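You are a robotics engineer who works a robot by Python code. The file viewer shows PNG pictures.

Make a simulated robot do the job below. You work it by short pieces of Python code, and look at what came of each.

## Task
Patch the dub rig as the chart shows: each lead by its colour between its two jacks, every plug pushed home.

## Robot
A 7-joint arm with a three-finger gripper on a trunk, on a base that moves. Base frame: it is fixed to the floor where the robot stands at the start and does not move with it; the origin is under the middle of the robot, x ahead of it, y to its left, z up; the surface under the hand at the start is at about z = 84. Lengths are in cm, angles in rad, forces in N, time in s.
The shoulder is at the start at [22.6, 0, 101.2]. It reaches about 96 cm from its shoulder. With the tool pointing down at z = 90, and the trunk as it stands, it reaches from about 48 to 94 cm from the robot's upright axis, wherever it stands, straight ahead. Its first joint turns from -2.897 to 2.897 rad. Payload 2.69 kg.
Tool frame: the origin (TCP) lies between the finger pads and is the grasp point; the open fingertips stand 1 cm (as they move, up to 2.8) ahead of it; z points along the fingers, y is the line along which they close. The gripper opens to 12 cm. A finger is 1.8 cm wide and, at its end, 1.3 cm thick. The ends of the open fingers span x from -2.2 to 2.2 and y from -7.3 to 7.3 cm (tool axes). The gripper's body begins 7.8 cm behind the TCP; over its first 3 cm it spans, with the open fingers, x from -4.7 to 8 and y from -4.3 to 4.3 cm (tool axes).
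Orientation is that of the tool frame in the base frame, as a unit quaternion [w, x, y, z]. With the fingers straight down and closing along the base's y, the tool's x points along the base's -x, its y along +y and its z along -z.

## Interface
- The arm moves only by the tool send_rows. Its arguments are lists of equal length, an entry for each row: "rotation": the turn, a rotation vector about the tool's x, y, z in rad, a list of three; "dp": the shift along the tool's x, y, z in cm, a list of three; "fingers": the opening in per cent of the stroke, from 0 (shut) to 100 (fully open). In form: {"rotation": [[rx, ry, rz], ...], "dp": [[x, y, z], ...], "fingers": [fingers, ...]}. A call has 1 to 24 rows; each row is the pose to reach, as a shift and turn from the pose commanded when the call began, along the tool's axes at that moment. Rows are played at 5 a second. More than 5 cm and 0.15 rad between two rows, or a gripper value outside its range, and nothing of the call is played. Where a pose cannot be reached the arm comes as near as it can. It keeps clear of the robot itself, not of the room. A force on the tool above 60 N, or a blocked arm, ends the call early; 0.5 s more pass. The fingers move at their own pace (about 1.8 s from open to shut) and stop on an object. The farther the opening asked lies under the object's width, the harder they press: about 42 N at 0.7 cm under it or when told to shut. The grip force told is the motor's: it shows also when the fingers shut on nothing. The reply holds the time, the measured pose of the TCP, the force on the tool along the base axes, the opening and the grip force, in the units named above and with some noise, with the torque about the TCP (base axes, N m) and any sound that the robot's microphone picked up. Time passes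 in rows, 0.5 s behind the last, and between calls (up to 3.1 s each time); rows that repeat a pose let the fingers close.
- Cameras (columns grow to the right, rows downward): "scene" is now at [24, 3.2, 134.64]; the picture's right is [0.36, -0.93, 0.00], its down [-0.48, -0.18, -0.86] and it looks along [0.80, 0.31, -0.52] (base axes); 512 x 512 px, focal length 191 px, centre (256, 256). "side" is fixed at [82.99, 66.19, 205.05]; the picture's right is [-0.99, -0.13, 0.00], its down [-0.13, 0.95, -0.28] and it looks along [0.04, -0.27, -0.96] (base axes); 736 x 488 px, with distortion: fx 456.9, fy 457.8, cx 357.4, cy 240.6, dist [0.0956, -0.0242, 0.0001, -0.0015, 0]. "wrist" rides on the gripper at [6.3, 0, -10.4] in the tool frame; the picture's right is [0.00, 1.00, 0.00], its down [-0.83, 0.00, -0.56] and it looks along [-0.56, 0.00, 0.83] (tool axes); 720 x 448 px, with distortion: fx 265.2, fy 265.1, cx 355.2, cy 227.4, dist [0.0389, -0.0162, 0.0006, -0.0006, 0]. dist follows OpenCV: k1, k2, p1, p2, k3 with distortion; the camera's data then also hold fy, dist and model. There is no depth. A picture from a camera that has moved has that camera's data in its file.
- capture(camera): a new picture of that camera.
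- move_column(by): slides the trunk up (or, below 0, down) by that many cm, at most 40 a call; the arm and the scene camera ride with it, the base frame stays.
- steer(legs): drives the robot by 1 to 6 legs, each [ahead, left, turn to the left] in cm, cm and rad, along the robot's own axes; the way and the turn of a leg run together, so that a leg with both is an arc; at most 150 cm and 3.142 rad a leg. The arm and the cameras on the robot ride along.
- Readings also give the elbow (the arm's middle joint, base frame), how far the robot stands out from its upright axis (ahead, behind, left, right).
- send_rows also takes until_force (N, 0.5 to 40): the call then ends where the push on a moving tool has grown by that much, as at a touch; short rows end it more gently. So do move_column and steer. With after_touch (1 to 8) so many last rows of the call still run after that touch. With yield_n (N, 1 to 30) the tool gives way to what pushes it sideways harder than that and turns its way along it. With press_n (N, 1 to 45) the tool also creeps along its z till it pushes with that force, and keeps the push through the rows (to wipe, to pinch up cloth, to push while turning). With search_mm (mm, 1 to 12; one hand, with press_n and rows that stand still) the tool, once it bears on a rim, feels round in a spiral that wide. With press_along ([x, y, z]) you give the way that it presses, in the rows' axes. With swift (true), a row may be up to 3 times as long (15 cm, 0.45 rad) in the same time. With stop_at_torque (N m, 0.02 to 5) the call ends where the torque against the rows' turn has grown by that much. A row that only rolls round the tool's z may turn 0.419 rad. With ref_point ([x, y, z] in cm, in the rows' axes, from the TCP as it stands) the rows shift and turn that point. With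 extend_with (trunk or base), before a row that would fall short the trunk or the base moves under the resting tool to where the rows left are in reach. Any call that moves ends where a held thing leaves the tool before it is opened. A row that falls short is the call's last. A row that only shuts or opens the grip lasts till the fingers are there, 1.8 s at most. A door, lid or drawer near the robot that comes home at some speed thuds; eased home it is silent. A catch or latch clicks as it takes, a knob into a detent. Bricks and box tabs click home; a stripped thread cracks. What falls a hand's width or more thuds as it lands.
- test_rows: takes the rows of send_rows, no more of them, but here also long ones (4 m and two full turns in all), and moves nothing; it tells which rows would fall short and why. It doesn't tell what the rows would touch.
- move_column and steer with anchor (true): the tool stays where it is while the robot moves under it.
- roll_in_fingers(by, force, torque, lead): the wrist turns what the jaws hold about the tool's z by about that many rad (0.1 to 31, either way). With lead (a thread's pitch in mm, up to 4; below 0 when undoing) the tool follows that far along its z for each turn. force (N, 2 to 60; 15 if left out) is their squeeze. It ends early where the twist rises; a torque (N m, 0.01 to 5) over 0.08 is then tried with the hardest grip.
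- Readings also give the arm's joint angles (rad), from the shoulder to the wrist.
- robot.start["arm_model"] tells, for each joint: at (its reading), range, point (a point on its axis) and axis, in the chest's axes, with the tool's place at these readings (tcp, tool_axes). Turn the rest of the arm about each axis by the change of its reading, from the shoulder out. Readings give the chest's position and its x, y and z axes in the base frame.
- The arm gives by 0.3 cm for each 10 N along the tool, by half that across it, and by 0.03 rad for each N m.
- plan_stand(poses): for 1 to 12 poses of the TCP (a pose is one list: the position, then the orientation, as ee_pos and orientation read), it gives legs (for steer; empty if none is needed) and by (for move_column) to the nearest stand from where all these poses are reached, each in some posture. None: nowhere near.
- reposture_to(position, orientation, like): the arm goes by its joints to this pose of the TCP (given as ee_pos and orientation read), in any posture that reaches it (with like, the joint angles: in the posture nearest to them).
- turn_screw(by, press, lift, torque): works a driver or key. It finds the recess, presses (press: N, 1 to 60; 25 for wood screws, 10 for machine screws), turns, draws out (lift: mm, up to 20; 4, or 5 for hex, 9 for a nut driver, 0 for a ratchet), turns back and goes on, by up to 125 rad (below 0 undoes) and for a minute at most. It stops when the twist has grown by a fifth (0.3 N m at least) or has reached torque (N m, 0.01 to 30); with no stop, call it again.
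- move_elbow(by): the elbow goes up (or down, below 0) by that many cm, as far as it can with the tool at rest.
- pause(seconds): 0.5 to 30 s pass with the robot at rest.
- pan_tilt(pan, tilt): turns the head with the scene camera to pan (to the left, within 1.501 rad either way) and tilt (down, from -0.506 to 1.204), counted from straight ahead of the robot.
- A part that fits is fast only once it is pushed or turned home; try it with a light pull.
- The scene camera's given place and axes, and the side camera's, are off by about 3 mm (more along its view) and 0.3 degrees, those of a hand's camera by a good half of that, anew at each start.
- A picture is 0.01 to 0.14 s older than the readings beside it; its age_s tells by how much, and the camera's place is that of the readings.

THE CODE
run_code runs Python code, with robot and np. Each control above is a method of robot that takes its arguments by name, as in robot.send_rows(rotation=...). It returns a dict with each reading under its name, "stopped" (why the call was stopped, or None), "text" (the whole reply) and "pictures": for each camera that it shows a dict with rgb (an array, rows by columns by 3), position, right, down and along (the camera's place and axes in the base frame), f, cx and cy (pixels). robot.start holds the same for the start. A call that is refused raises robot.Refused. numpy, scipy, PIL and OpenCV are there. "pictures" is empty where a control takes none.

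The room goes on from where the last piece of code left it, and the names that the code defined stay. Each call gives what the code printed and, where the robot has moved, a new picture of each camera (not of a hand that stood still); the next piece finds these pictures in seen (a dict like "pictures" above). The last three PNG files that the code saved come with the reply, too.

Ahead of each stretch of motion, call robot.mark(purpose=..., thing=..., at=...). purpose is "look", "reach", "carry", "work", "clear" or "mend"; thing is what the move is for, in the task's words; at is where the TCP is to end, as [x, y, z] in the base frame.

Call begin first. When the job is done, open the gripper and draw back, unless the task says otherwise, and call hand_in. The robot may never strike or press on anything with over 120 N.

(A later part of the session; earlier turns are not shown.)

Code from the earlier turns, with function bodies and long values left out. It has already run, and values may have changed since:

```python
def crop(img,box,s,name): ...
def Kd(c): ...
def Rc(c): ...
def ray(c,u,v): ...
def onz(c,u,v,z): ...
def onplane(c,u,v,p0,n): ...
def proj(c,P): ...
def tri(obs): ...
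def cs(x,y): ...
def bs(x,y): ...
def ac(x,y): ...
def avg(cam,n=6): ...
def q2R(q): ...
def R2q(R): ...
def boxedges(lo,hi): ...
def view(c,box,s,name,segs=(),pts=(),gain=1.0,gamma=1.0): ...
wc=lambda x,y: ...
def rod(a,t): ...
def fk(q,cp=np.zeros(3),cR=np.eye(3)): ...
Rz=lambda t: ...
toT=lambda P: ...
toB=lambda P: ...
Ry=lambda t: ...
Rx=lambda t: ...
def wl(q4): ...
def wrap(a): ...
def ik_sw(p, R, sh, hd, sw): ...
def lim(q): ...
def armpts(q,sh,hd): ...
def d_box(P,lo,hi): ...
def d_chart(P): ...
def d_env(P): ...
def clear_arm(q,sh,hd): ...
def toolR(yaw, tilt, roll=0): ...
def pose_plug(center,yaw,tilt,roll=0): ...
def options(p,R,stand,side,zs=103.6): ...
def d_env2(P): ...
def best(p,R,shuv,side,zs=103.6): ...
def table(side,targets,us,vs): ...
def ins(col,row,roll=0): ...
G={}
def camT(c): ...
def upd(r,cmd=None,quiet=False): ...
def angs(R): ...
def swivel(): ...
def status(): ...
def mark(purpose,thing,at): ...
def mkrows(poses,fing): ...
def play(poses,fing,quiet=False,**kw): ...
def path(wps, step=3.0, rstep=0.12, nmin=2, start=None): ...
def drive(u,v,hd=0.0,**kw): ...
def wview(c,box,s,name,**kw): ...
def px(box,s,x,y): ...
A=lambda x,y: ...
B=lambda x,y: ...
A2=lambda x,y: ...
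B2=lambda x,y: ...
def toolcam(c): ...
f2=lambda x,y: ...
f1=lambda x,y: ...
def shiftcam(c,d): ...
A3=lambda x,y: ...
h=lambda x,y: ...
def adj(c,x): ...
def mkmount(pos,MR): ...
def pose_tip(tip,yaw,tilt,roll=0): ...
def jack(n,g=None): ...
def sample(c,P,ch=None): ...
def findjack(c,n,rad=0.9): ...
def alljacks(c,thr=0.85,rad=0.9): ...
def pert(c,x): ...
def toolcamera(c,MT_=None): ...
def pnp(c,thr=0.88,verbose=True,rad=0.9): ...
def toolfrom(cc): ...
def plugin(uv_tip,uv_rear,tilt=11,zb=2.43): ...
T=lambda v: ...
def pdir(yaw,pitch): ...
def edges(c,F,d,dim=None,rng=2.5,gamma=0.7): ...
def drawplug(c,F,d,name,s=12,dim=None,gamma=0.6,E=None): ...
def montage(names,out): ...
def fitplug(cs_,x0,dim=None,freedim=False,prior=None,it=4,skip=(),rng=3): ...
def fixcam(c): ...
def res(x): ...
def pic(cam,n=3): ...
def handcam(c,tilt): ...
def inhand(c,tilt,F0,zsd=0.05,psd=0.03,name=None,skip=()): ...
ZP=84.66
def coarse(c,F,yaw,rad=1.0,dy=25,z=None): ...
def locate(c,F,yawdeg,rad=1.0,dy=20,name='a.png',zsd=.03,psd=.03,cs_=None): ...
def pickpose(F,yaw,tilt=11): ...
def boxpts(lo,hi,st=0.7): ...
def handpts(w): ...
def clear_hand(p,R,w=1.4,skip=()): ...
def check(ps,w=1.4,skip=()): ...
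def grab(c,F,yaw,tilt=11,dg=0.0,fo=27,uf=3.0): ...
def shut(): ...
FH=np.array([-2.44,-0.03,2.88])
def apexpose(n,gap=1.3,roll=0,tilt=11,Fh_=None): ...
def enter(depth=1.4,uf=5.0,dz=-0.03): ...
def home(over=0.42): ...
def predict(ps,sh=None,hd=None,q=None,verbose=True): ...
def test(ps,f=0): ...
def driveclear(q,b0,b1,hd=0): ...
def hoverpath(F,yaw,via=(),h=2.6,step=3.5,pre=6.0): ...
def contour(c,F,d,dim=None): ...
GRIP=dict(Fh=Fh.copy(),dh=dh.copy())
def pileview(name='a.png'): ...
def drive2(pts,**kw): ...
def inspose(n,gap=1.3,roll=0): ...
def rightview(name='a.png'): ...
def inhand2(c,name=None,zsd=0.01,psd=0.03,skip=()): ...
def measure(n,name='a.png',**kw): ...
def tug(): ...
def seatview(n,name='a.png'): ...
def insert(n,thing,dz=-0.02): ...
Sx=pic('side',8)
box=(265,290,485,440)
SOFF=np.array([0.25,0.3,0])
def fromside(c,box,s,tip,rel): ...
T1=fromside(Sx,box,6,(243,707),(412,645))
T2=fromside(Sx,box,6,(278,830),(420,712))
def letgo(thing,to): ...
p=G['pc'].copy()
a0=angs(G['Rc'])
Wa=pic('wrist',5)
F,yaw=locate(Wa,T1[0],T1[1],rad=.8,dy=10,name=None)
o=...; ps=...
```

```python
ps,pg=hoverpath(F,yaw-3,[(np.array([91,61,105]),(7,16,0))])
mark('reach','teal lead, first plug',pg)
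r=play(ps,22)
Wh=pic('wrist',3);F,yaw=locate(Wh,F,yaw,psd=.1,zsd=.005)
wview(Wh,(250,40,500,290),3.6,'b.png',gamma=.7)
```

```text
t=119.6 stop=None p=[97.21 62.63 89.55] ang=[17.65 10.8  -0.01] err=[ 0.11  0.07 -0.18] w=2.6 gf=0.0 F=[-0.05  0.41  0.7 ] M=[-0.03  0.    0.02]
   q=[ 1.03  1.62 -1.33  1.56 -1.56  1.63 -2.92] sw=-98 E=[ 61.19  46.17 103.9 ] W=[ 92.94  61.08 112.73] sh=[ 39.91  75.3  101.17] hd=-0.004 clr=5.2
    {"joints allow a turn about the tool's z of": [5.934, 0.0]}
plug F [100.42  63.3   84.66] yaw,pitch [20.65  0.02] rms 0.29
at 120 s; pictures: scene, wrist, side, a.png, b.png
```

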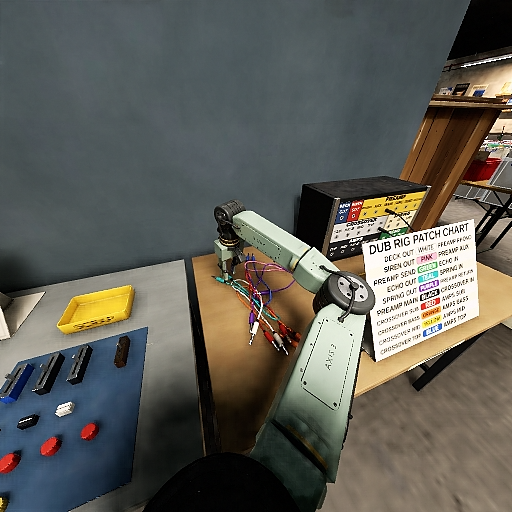

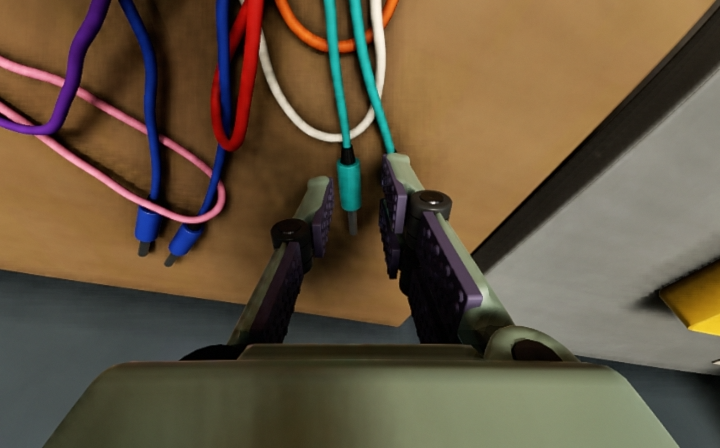

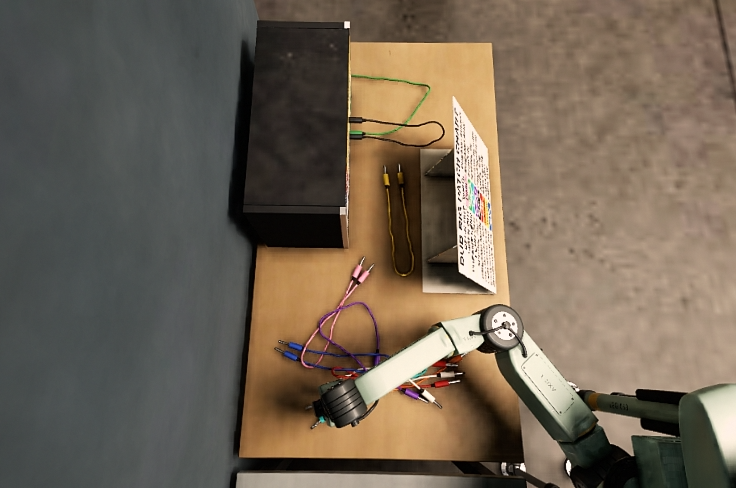

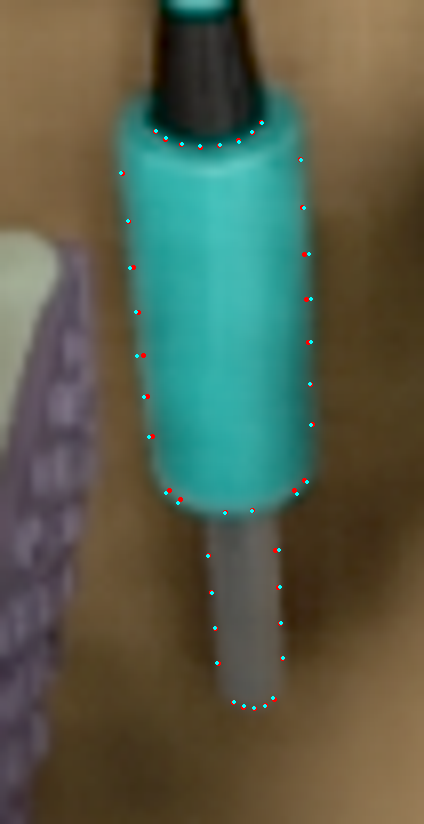

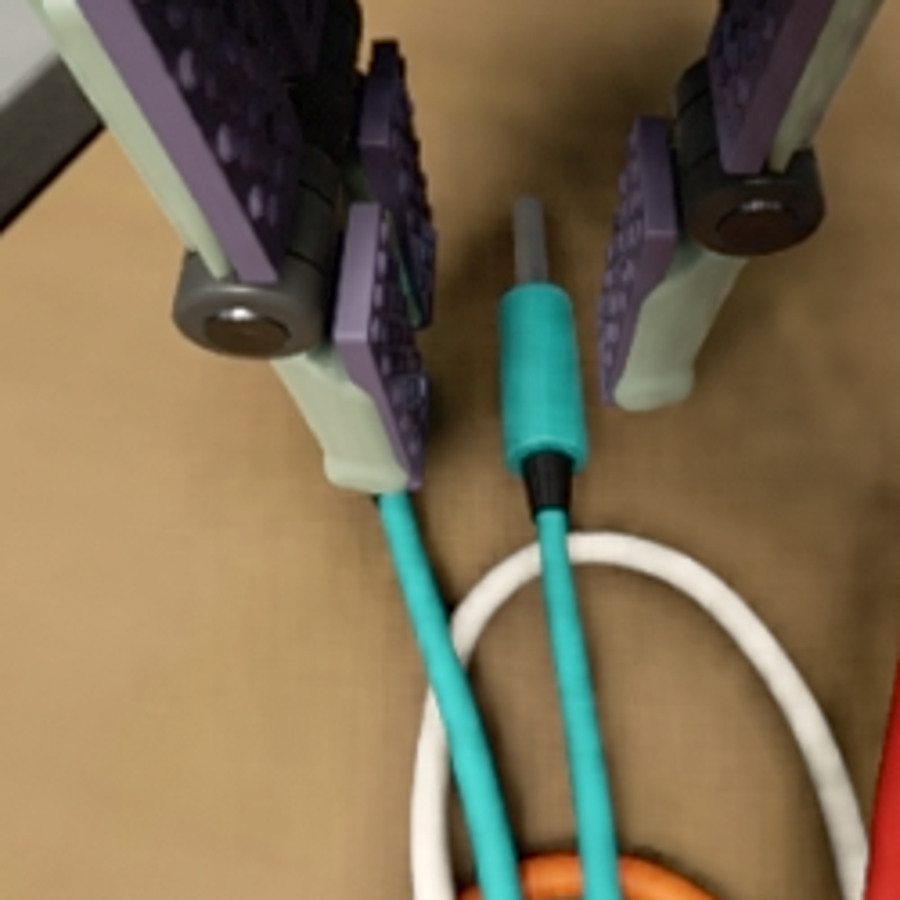

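```python
def footprint(c,F,yaw,w,name='a.png',side=0.0,tilt=11,s=None,gamma=.7,dg=0):
    p,R=pickpose(F,yaw,tilt);p=p+side*R[:,1]-dg*pdir(np.radians(yaw),0);segs=[]
    for x0,x1,y0,y1 in [(.4,2.2,w/2,w/2+1.3),(-2.2,-.4,w/2,w/2+1.3),(-.9,.9,-w/2-1.3,-w/2)]:
        q=[p+R@np.array([x,y,2.55]) for x,y in [(x0,y0),(x1,y0),(x1,y1),(x0,y1)]]
        segs+=[(q[i],q[(i+1)%4],(255,255,0)) for i in range(4)]
    uv=proj(c,p+R@np.array([0,0,2.5]));sc=np.linalg.norm(proj(c,p+R@np.array([0,1,2.5]))-uv);h_=int(6*sc)
    view(c,(int(uv[0])-h_,int(uv[1])-h_,int(uv[0])+h_,int(uv[1])+h_),s or 800/(2*h_),name,segs,gamma=gamma)
footprint(Wh,F,yaw-2.5,2.6,side=-0.15)
footprint(Wa,F,yaw-2.5,2.6,'b.png',side=-0.15)
```

```text
at 120 s; pictures: a.png, b.png
```

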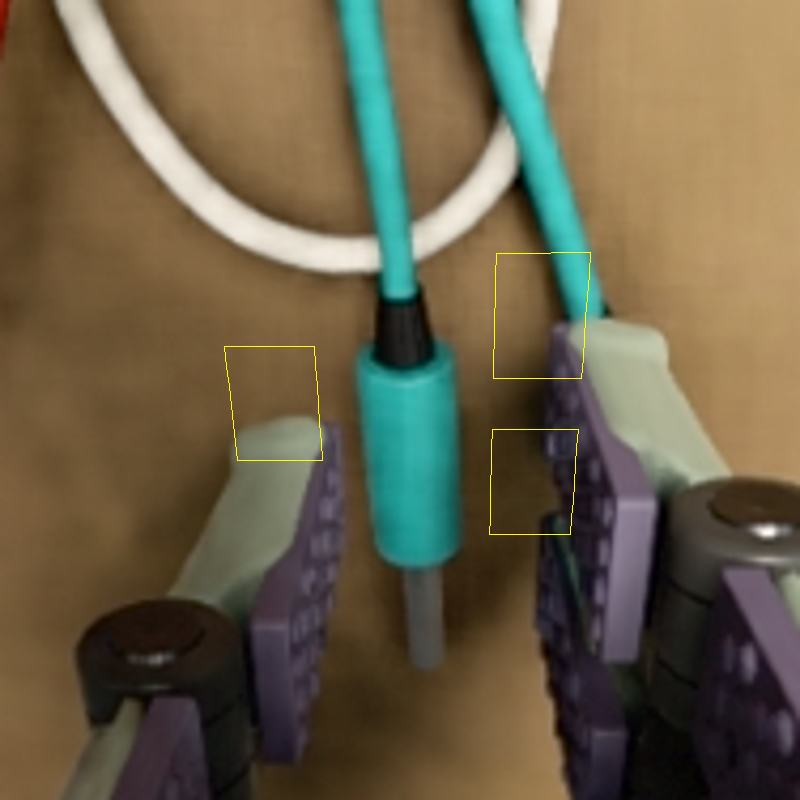

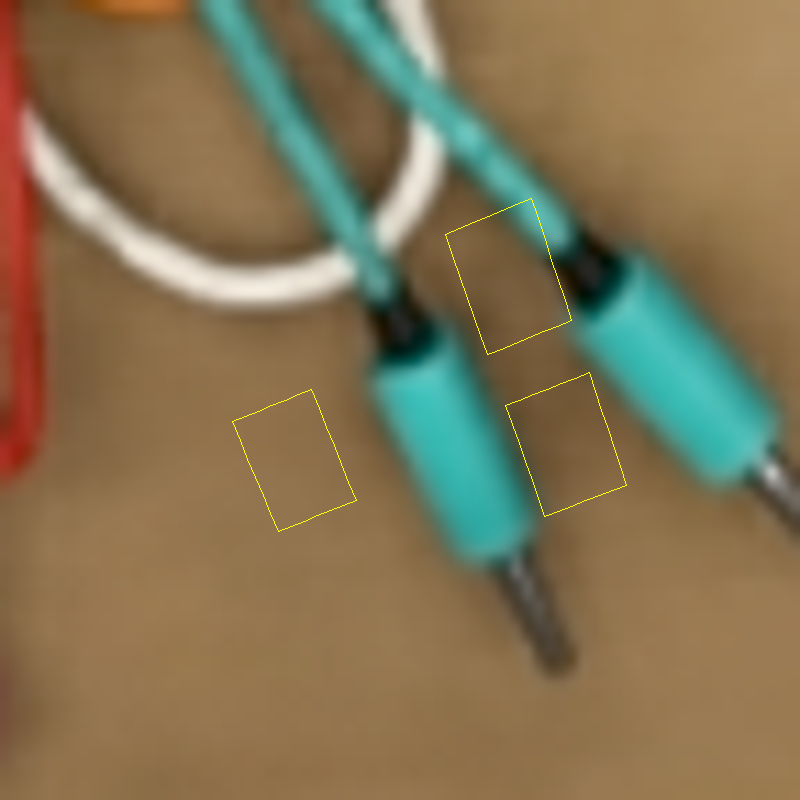

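```python
def take(c,F,yaw,fo=27,side=0.0,dg=0.0,name='a.png',pitch0=0.0):
    R=toolR(np.radians(yaw),0)
    if not grab(c,np.array(F)+side*R[:,1],yaw,dg=dg,fo=fo): return False
    shut();c=pic('wrist',4);G['Wg']=c
    Fh,dh=inhand(c,11,FH,zsd=0.01,psd=.1,name=name,skip=('bs',));GRIP.update(Fh=Fh,dh=dh);return True
take(Wh,F,yaw-2.5,fo=18.5,side=-0.22)
```

```text
delta [ 0.47 -0.5  -2.46]
touch [97.52 62.07 87.52] [0.67 0.52 1.9 ]
t=122.0 stop=stopped in row 9: the force on the tool changed by as much as was asked; the commanded pose now lies on the row's line, as far along as the tool got p=[97.52 62.07 87.52] ang=[17.66 10.94 -0.09] err=[0. 0. 0.] w=2.19 gf=0.1 F=[0.67 0.52 1.9 ] M=[0.02 0.02 0.  ]
   q=[ 1.03  1.6  -1.36  1.55 -1.58  1.6  -2.93] sw=-98 E=[ 61.11  46.06 102.87] W=[ 93.35  60.51 110.63] sh=[ 39.9   75.31 101.17] hd=-0.004 clr=5.0
    {"joints allow a turn about the tool's z of": [5.934, 0.0], 'stopped in row 9': "the force on the tool changed by as much as was asked; the commanded pose now lies on the row's line, as far along as the tool got"}
at 122 s; pictures: scene, wrist, side
```

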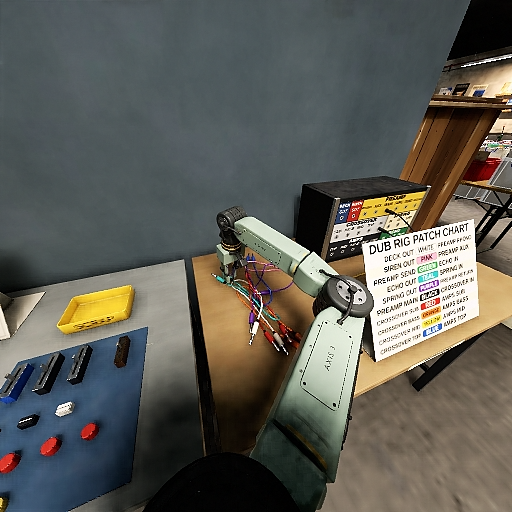

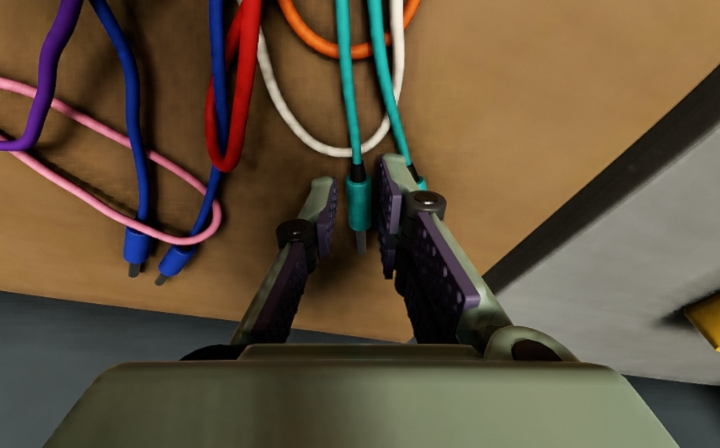

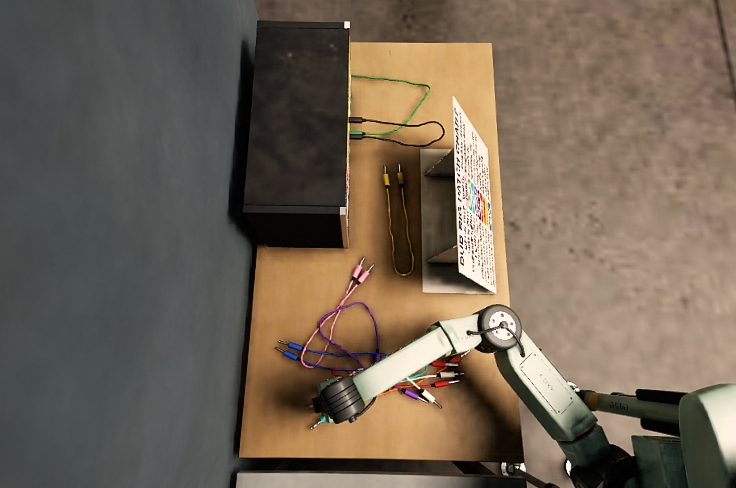

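```python
mark('mend','teal lead, first plug',G['p']+[0.15,-0.5,-0.4])
p,R=G['pc'].copy(),G['Rc'].copy();s_=-0.5*toolR(np.radians(18),0)[:,1]
ps=[(p+[0,0,.3]+.2*s_,R),(p+[0,0,.35]+.8*s_,R),(p+[0,0,.2]+s_,R)]+[(p+s_+[0,0,z],R) for z in (0,-.15,-.28,-.4,-.5,-.6,-.7,-.8)]
r=play(ps,18.5,until_force=3.0)
Wt_=pic('wrist',3);view(Wt_,(290,120,450,290),5,'a.png',gamma=.7);print(toolfrom(Wt_)[0])
```

```text
t=124.3 stop=stopped in row 8: the force on the tool changed by as much as was asked; the commanded pose now lies on the row's line, as far along as the tool got p=[97.74 61.66 87.2 ] ang=[17.65 10.8  -0.01] err=[0. 0. 0.] w=2.19 gf=0.0 F=[-0.43 -0.25 -0.3 ] M=[-0.01  0.01 -0.02]
   q=[ 1.03  1.59 -1.36  1.54 -1.59  1.59 -2.94] sw=-98 E=[ 61.12  46.04 102.7 ] W=[ 93.58  60.08 110.31] sh=[ 39.9   75.3  101.16] hd=-0.004 clr=5.0
    {"joints allow a turn about the tool's z of": [5.934, 0.0], 'stopped in row 8': "the force on the tool changed by as much as was asked; the commanded pose now lies on the row's line, as far along as the tool got"}
[97.62 61.69 87.12]
at 124 s; pictures: scene, wrist, side, a.png
```

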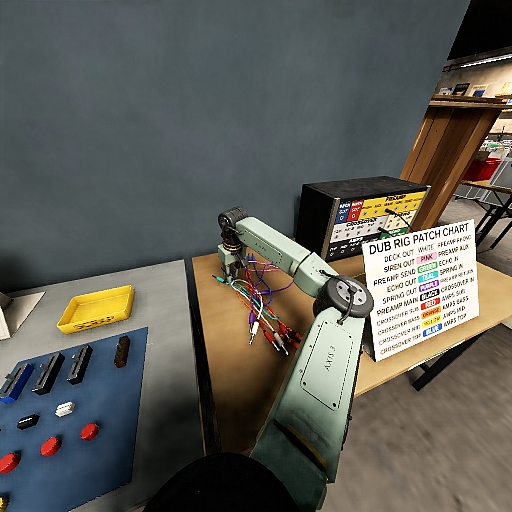

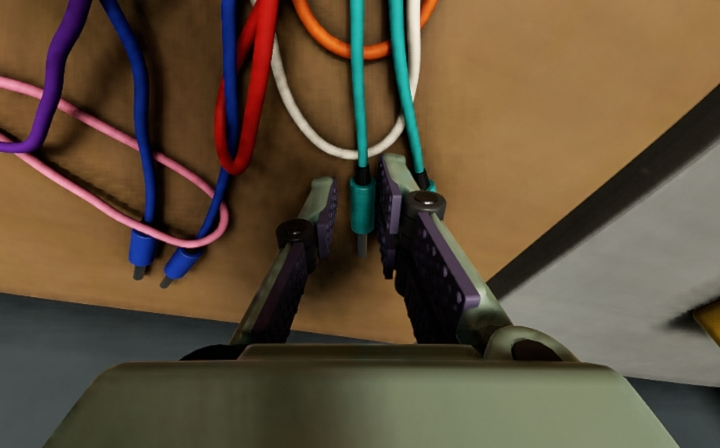

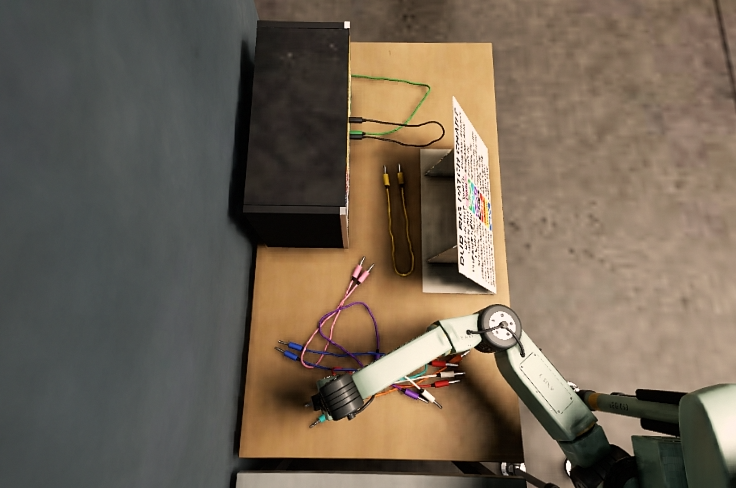

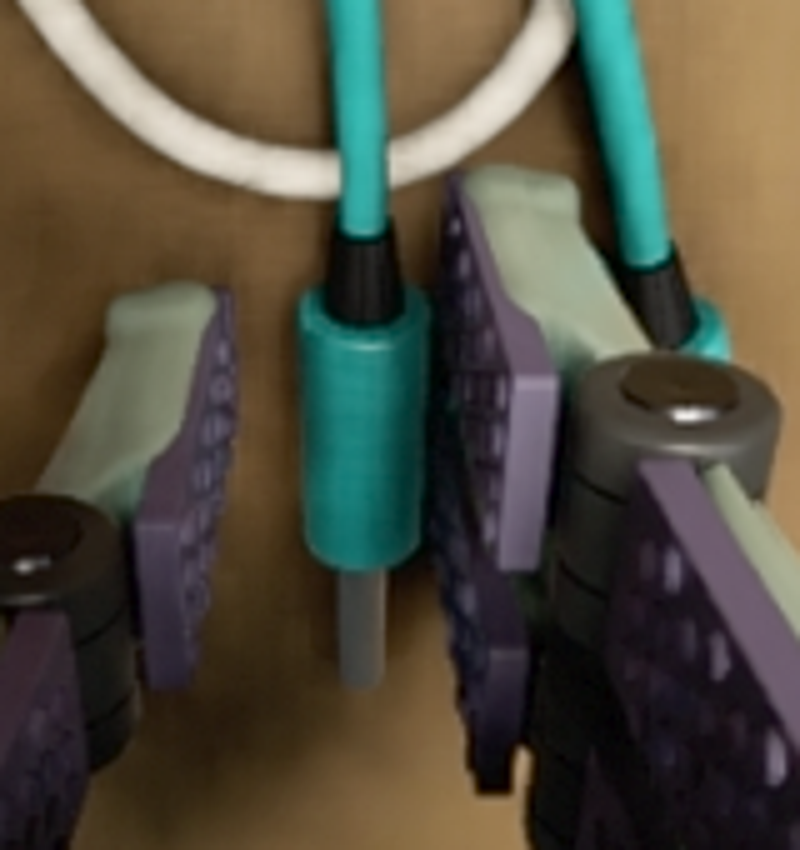

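```python
def gripnow(name='a.png'):
    shut();c=pic('wrist',4);G['Wg']=c
    Fh,dh=inhand(c,11,FH,zsd=0.01,psd=.1,name=name,skip=('bs',));GRIP.update(Fh=Fh,dh=dh)
    return 1.3<G['w']<1.6 and G['r']['grasp_force']>35
mark('reach','teal lead, first plug',G['p'])
if gripnow('c.png'):
    p=G['pc'].copy();a0=angs(G['Rc'])
    ps=path([(p+[0,0,3],a0+[-2,3,0]),(np.array([94.5,61,102]),(5,32,0)),(np.array([87,59,118]),(-8,56,0)),(np.array([80,57,134]),(-15,80,0))],step=2.4,rstep=.09)
    o=predict(ps);test(ps)
    mark('carry','teal lead, out of the pile',(83,55,162))
    r=play(ps,0)
    pileview();view(pic('scene',1),(150,130,400,400),4.2,'b.png',gamma=0.9)
```

```text
t=125.6 stop=None p=[97.73 61.67 87.18] ang=[17.78 10.96 -0.19] err=[-0.01  0.01  0.11] w=1.44 gf=41.7 F=[-0.12 -0.19  2.1 ] M=[ 0.06 -0.11  0.  ]
   q=[ 1.04  1.59 -1.36  1.55 -1.59  1.59 -2.94] sw=-98 E=[ 61.05  46.01 102.71] W=[ 93.5   60.08 110.32] sh=[ 39.89  75.31 101.17] hd=-0.004 clr=4.9
    {"joints allow a turn about the tool's z of": [5.934, 0.0]}
in hand: F [-2.52 -0.04  2.89] yaw,pitch [-0.58 -0.74] dz 0.0 rms 0.21
pred q_end [ 1.65  1.89 -0.53  2.07 -1.82  1.35 -2.25] sw [-98, -98, -98, -98, -98, -98, -102, -107] -107 min clr 5.0 min lim 0.08
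every row is in reach
t=130.7 stop=None p=[ 79.9   57.03 133.88] ang=[-14.86  80.25   0.12] err=[-0.1   0.03 -0.12] w=1.44 gf=41.4 F=[-1.13 -0.17 -2.  ] M=[0.   0.04 0.02]
   q=[ 1.59  1.85 -0.51  2.08 -1.86  1.42 -2.27] sw=-112 E=[ 40.76  41.62 113.89] W=[ 57.42  62.99 137.85] sh=[ 39.83  75.41 101.  ] hd=-0.004 clr=14.1
    {"joints allow a turn about the tool's z of": [5.585, -0.698]}
at 131 s; pictures: scene, wrist, side, c.png, a.png, b.png
```

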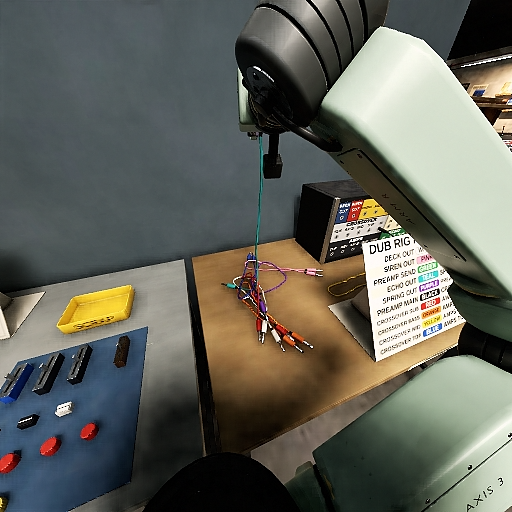

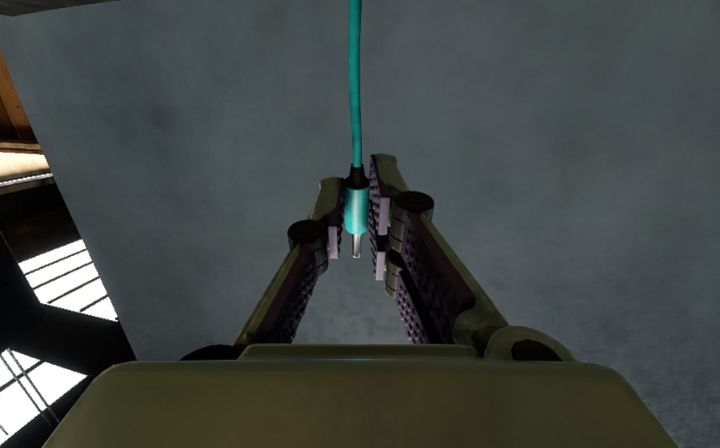

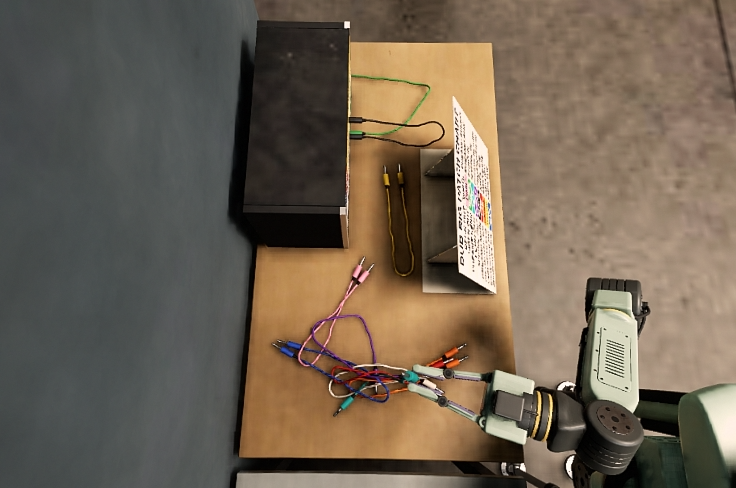

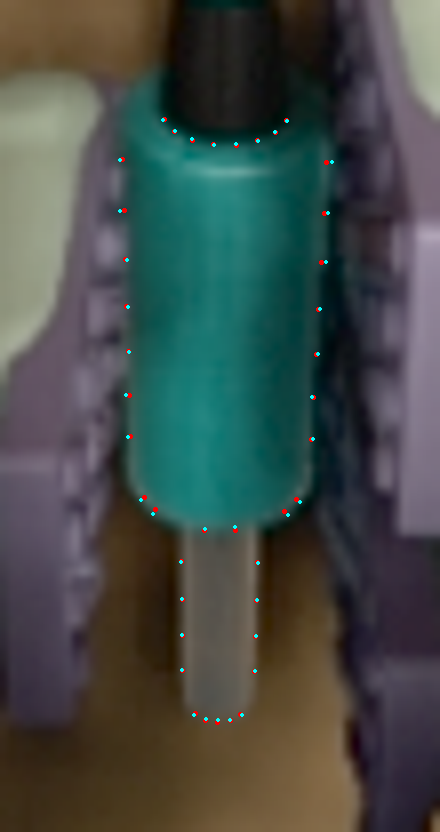

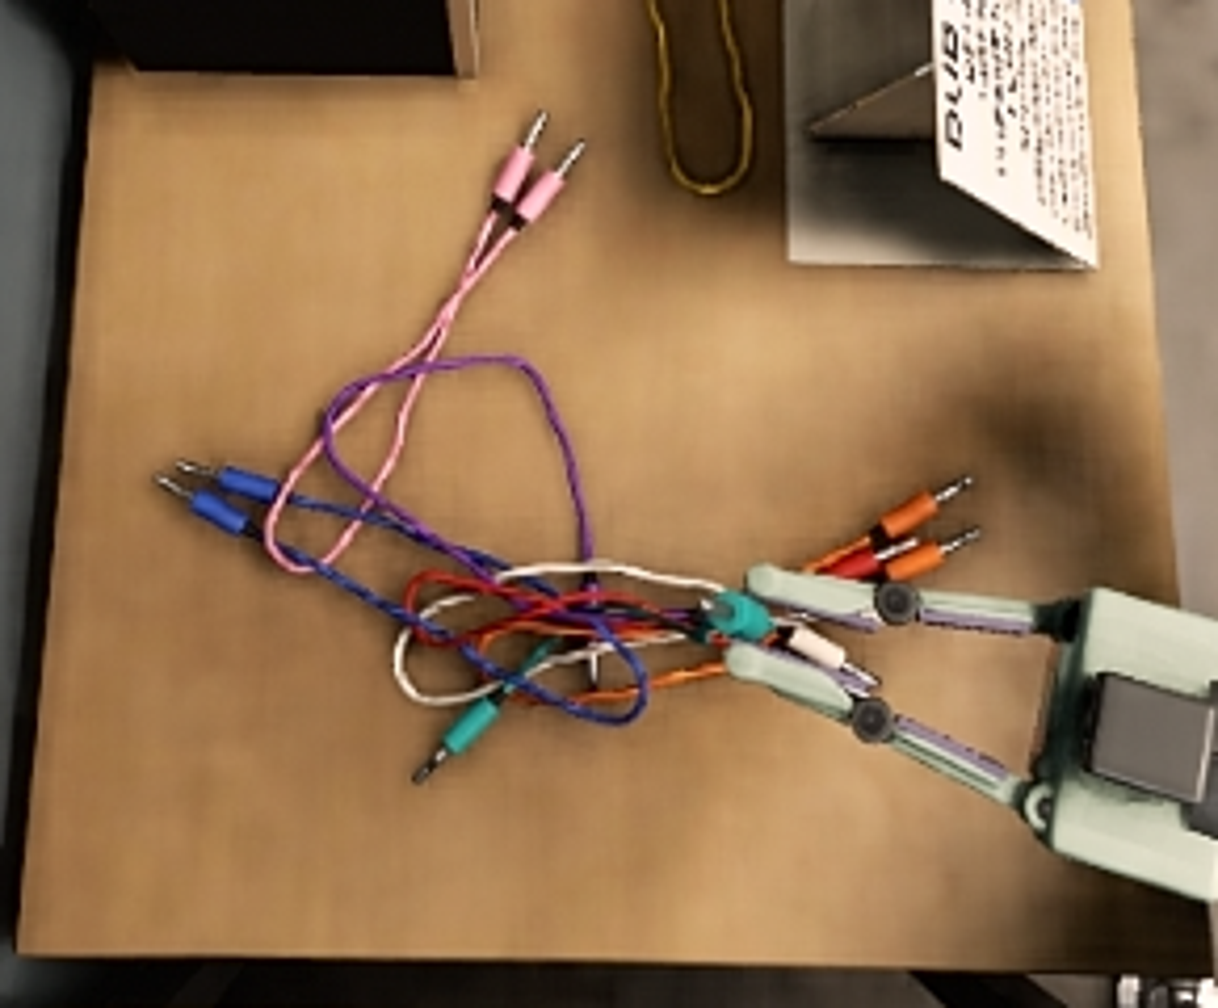

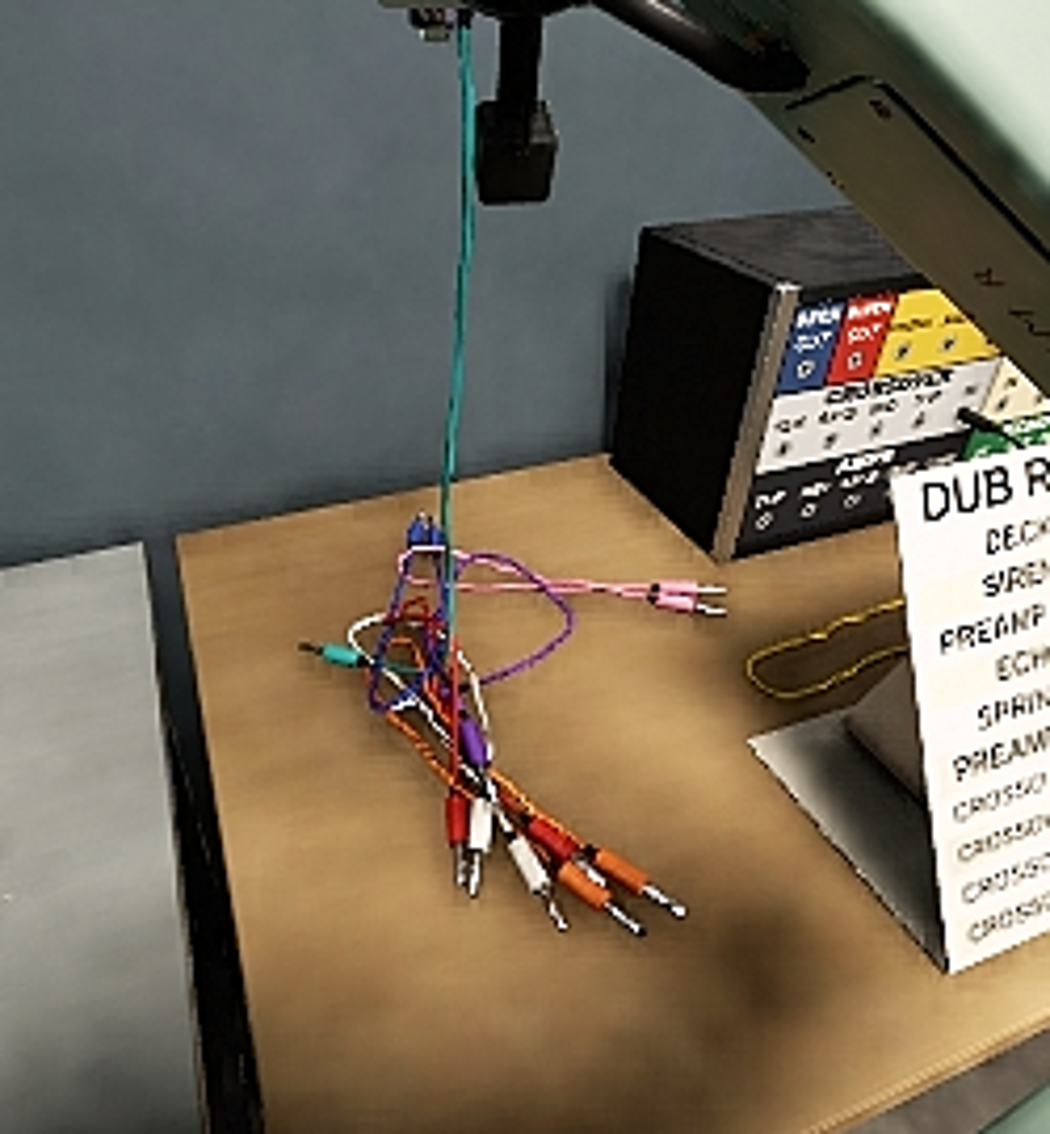

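```python
ps=path([(np.array([80.5,57,148]),(-17,96,0)),(np.array([83,56,163]),(-19,113,0))],step=2.0,rstep=.09)
o=predict(ps);test(ps)
r=play(ps,0)
view(pic('side',1),(235,230,525,470),4.2,'a.png',gamma=0.9);view(pic('scene',1),(150,100,400,400),3.8,'b.png',gamma=0.9)
```

```text
pred q_end [ 1.26  2.14 -0.48  1.44 -2.34  1.1  -2.45] sw [-112, -112, -112, -112, -112, -112, -112, -112, -118] -118 min clr 14.1 min lim 0.02
every row is in reach
t=134.6 stop=None p=[ 82.79  56.02 162.91] ang=[-18.86 113.24   0.09] err=[-0.21  0.02 -0.09] w=1.44 gf=41.7 F=[ 0.41 -0.75 -2.  ] M=[0.01 0.05 0.  ]
   q=[ 1.16  2.09 -0.41  1.46 -2.42  1.17 -2.53] sw=-127 E=[ 52.94  48.65 121.86] W=[ 62.27  62.94 153.75] sh=[ 39.84  75.39 101.31] hd=-0.004 clr=14.3
    {"joints allow a turn about the tool's z of": [5.934, -0.175]}
at 136 s; pictures: scene, wrist, side, a.png, b.png
```

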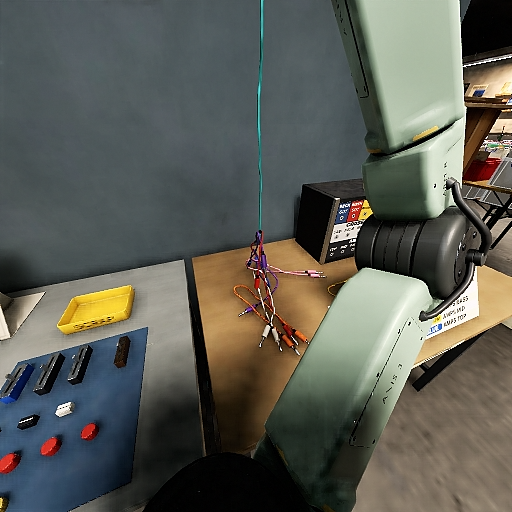

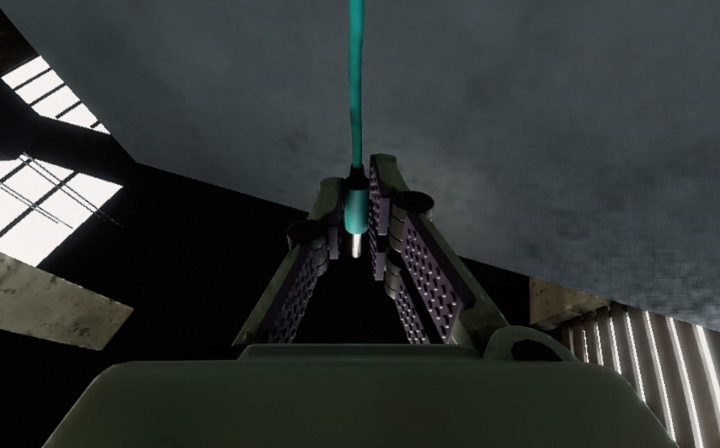

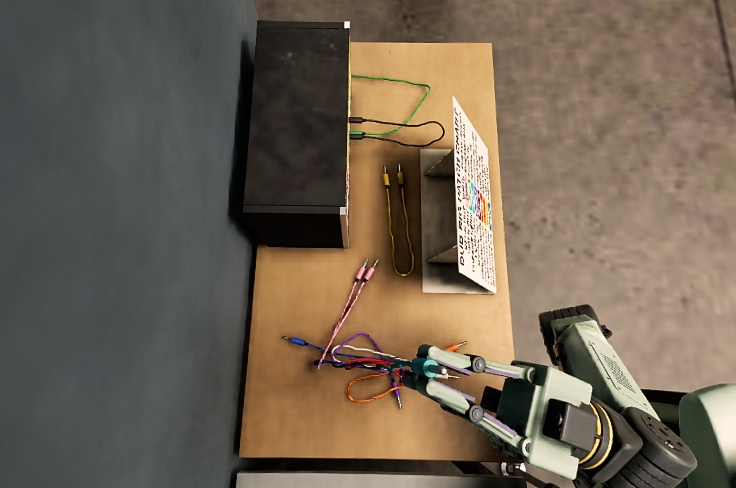

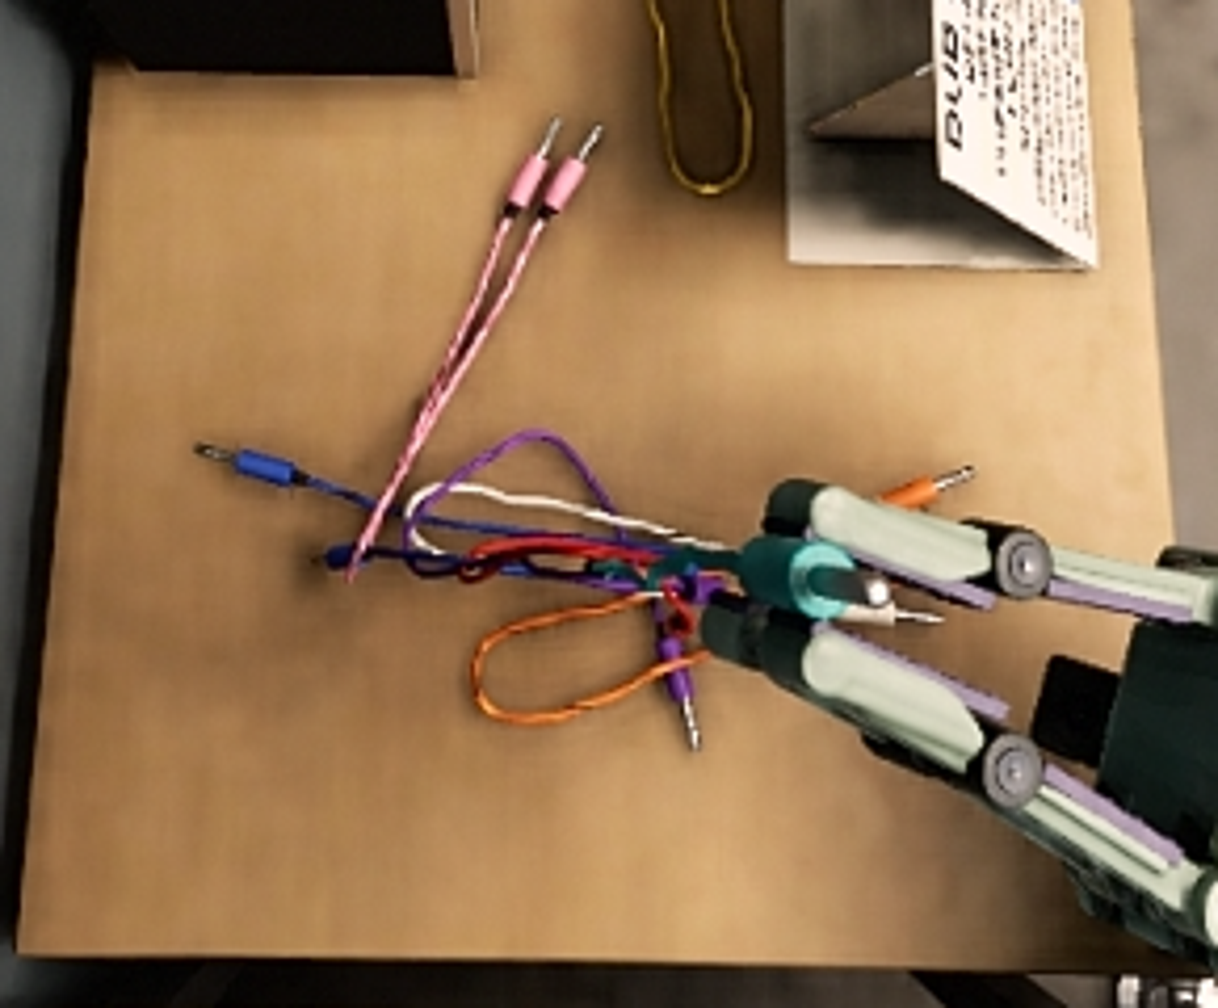

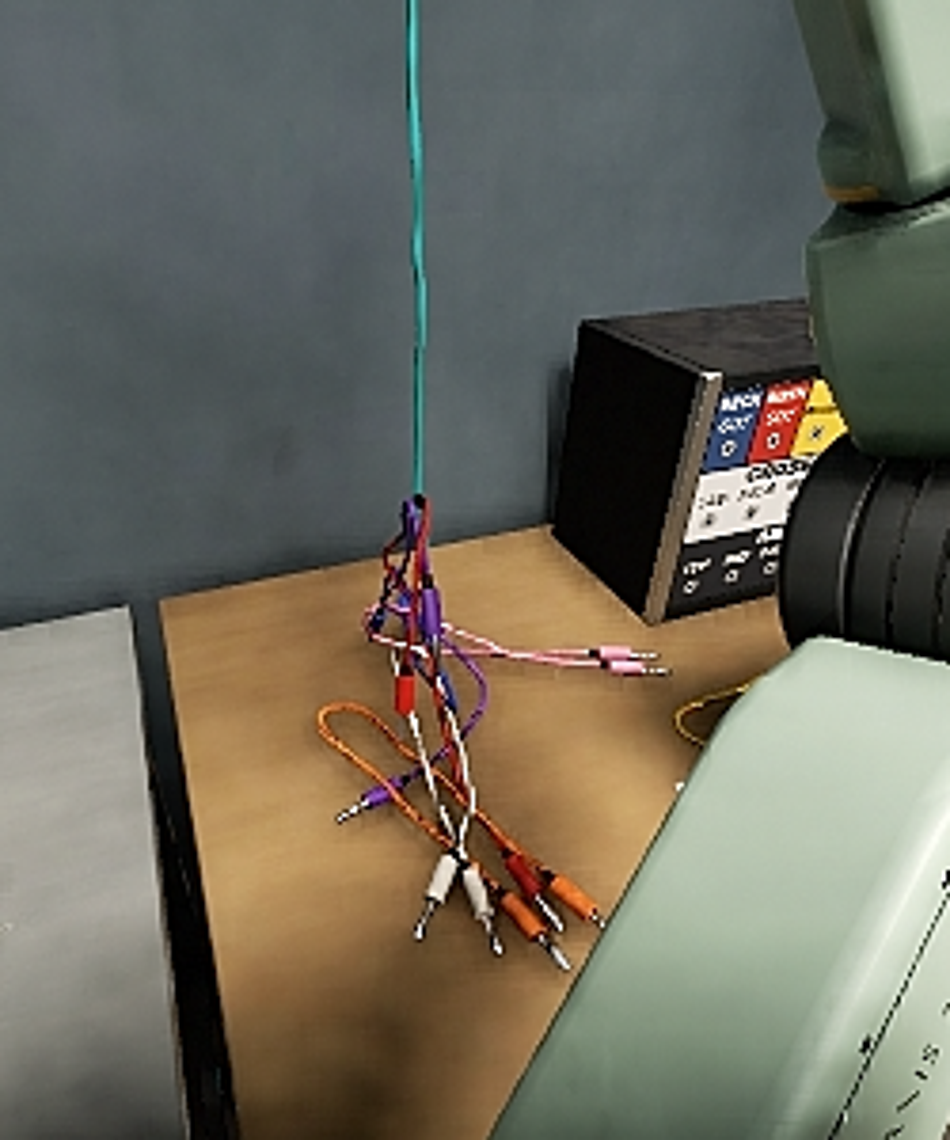

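```python
Cb=pic('scene',1);Sb=pic('side',1)
Cb=pic('scene',8);Sb=pic('side',8)
view(Cb,(225,215,305,325),11,'a.png',gamma=0.7)
view(Sb,(300,330,430,415),10,'b.png',gamma=0.6)
```

```text
at 136 s; pictures: a.png, b.png
```

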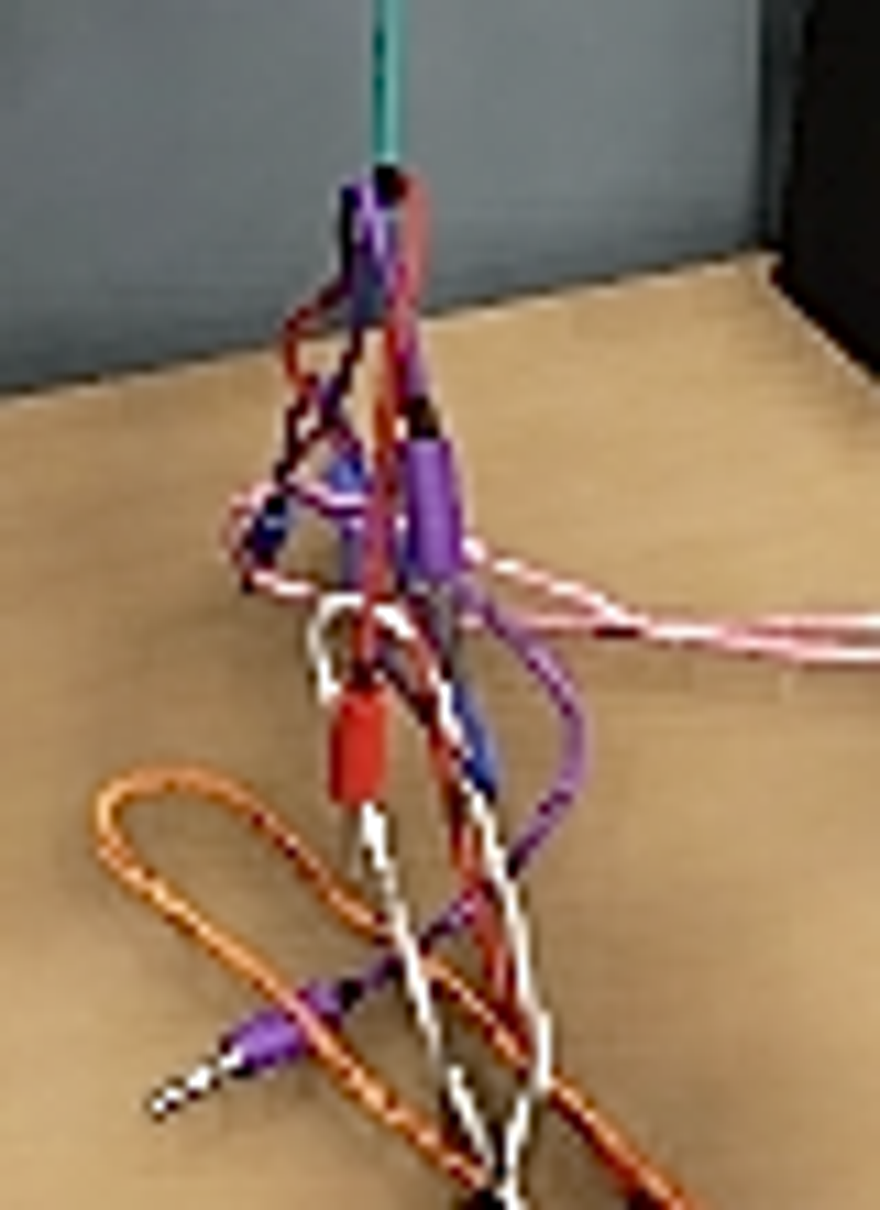

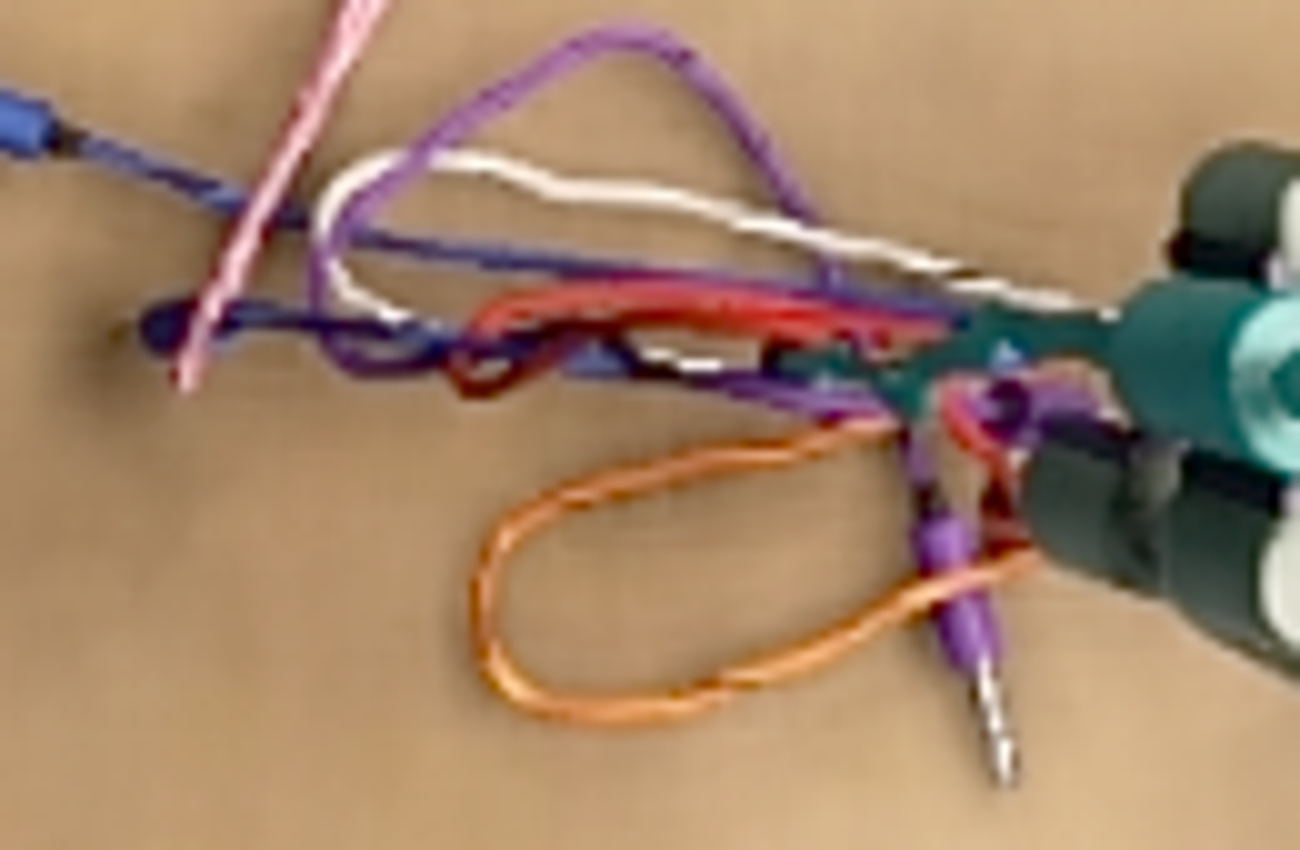

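```python
base=path([(np.array([79,57,156]),(-18,106,0)),(np.array([73,58,154]),(-14,104,0))],step=1.0,rstep=.05)
print(len(base));ps=[]
for i,(p_,R_) in enumerate(base):
    ps.append((p_+[0,0,(2.0 if i%2 else -2.0)*(2<i<len(base)-1)],R_))
o=predict(base);test(base)
mark('mend','teal lead, out of the pile',base[-1][0])
r=play(ps,0,swift=True)
view(pic('side',1),(235,230,525,470),4.2,'a.png',gamma=0.9);view(pic('scene',1),(170,180,370,400),5,'b.png',gamma=0.9)
```

```text
17
pred q_end [ 1.3   1.94 -0.19  1.82 -2.17  1.49 -2.5 ] sw [-127, -127, -127, -127, -129, -132, -136, -142, -147] -147 min clr 14.3 min lim 0.08
every row is in reach
t=140.2 stop=None p=[ 72.81  57.82 153.86] ang=[-14.02 104.34   0.08] err=[-0.19 -0.18 -0.14] w=1.44 gf=41.7 F=[-0.13 -0.29 -0.5 ] M=[ 0.01 -0.01 -0.02]
   q=[ 1.32  1.94 -0.19  1.82 -2.16  1.48 -2.5 ] sw=-147 E=[ 48.44  44.29 117.61] W=[ 50.62  63.39 148.25] sh=[ 39.84  75.41 101.29] hd=-0.004 clr=14.3
    {"joints allow a turn about the tool's z of": [6.109, -0.524]}
at 141 s; pictures: scene, wrist, side, a.png, b.png
```

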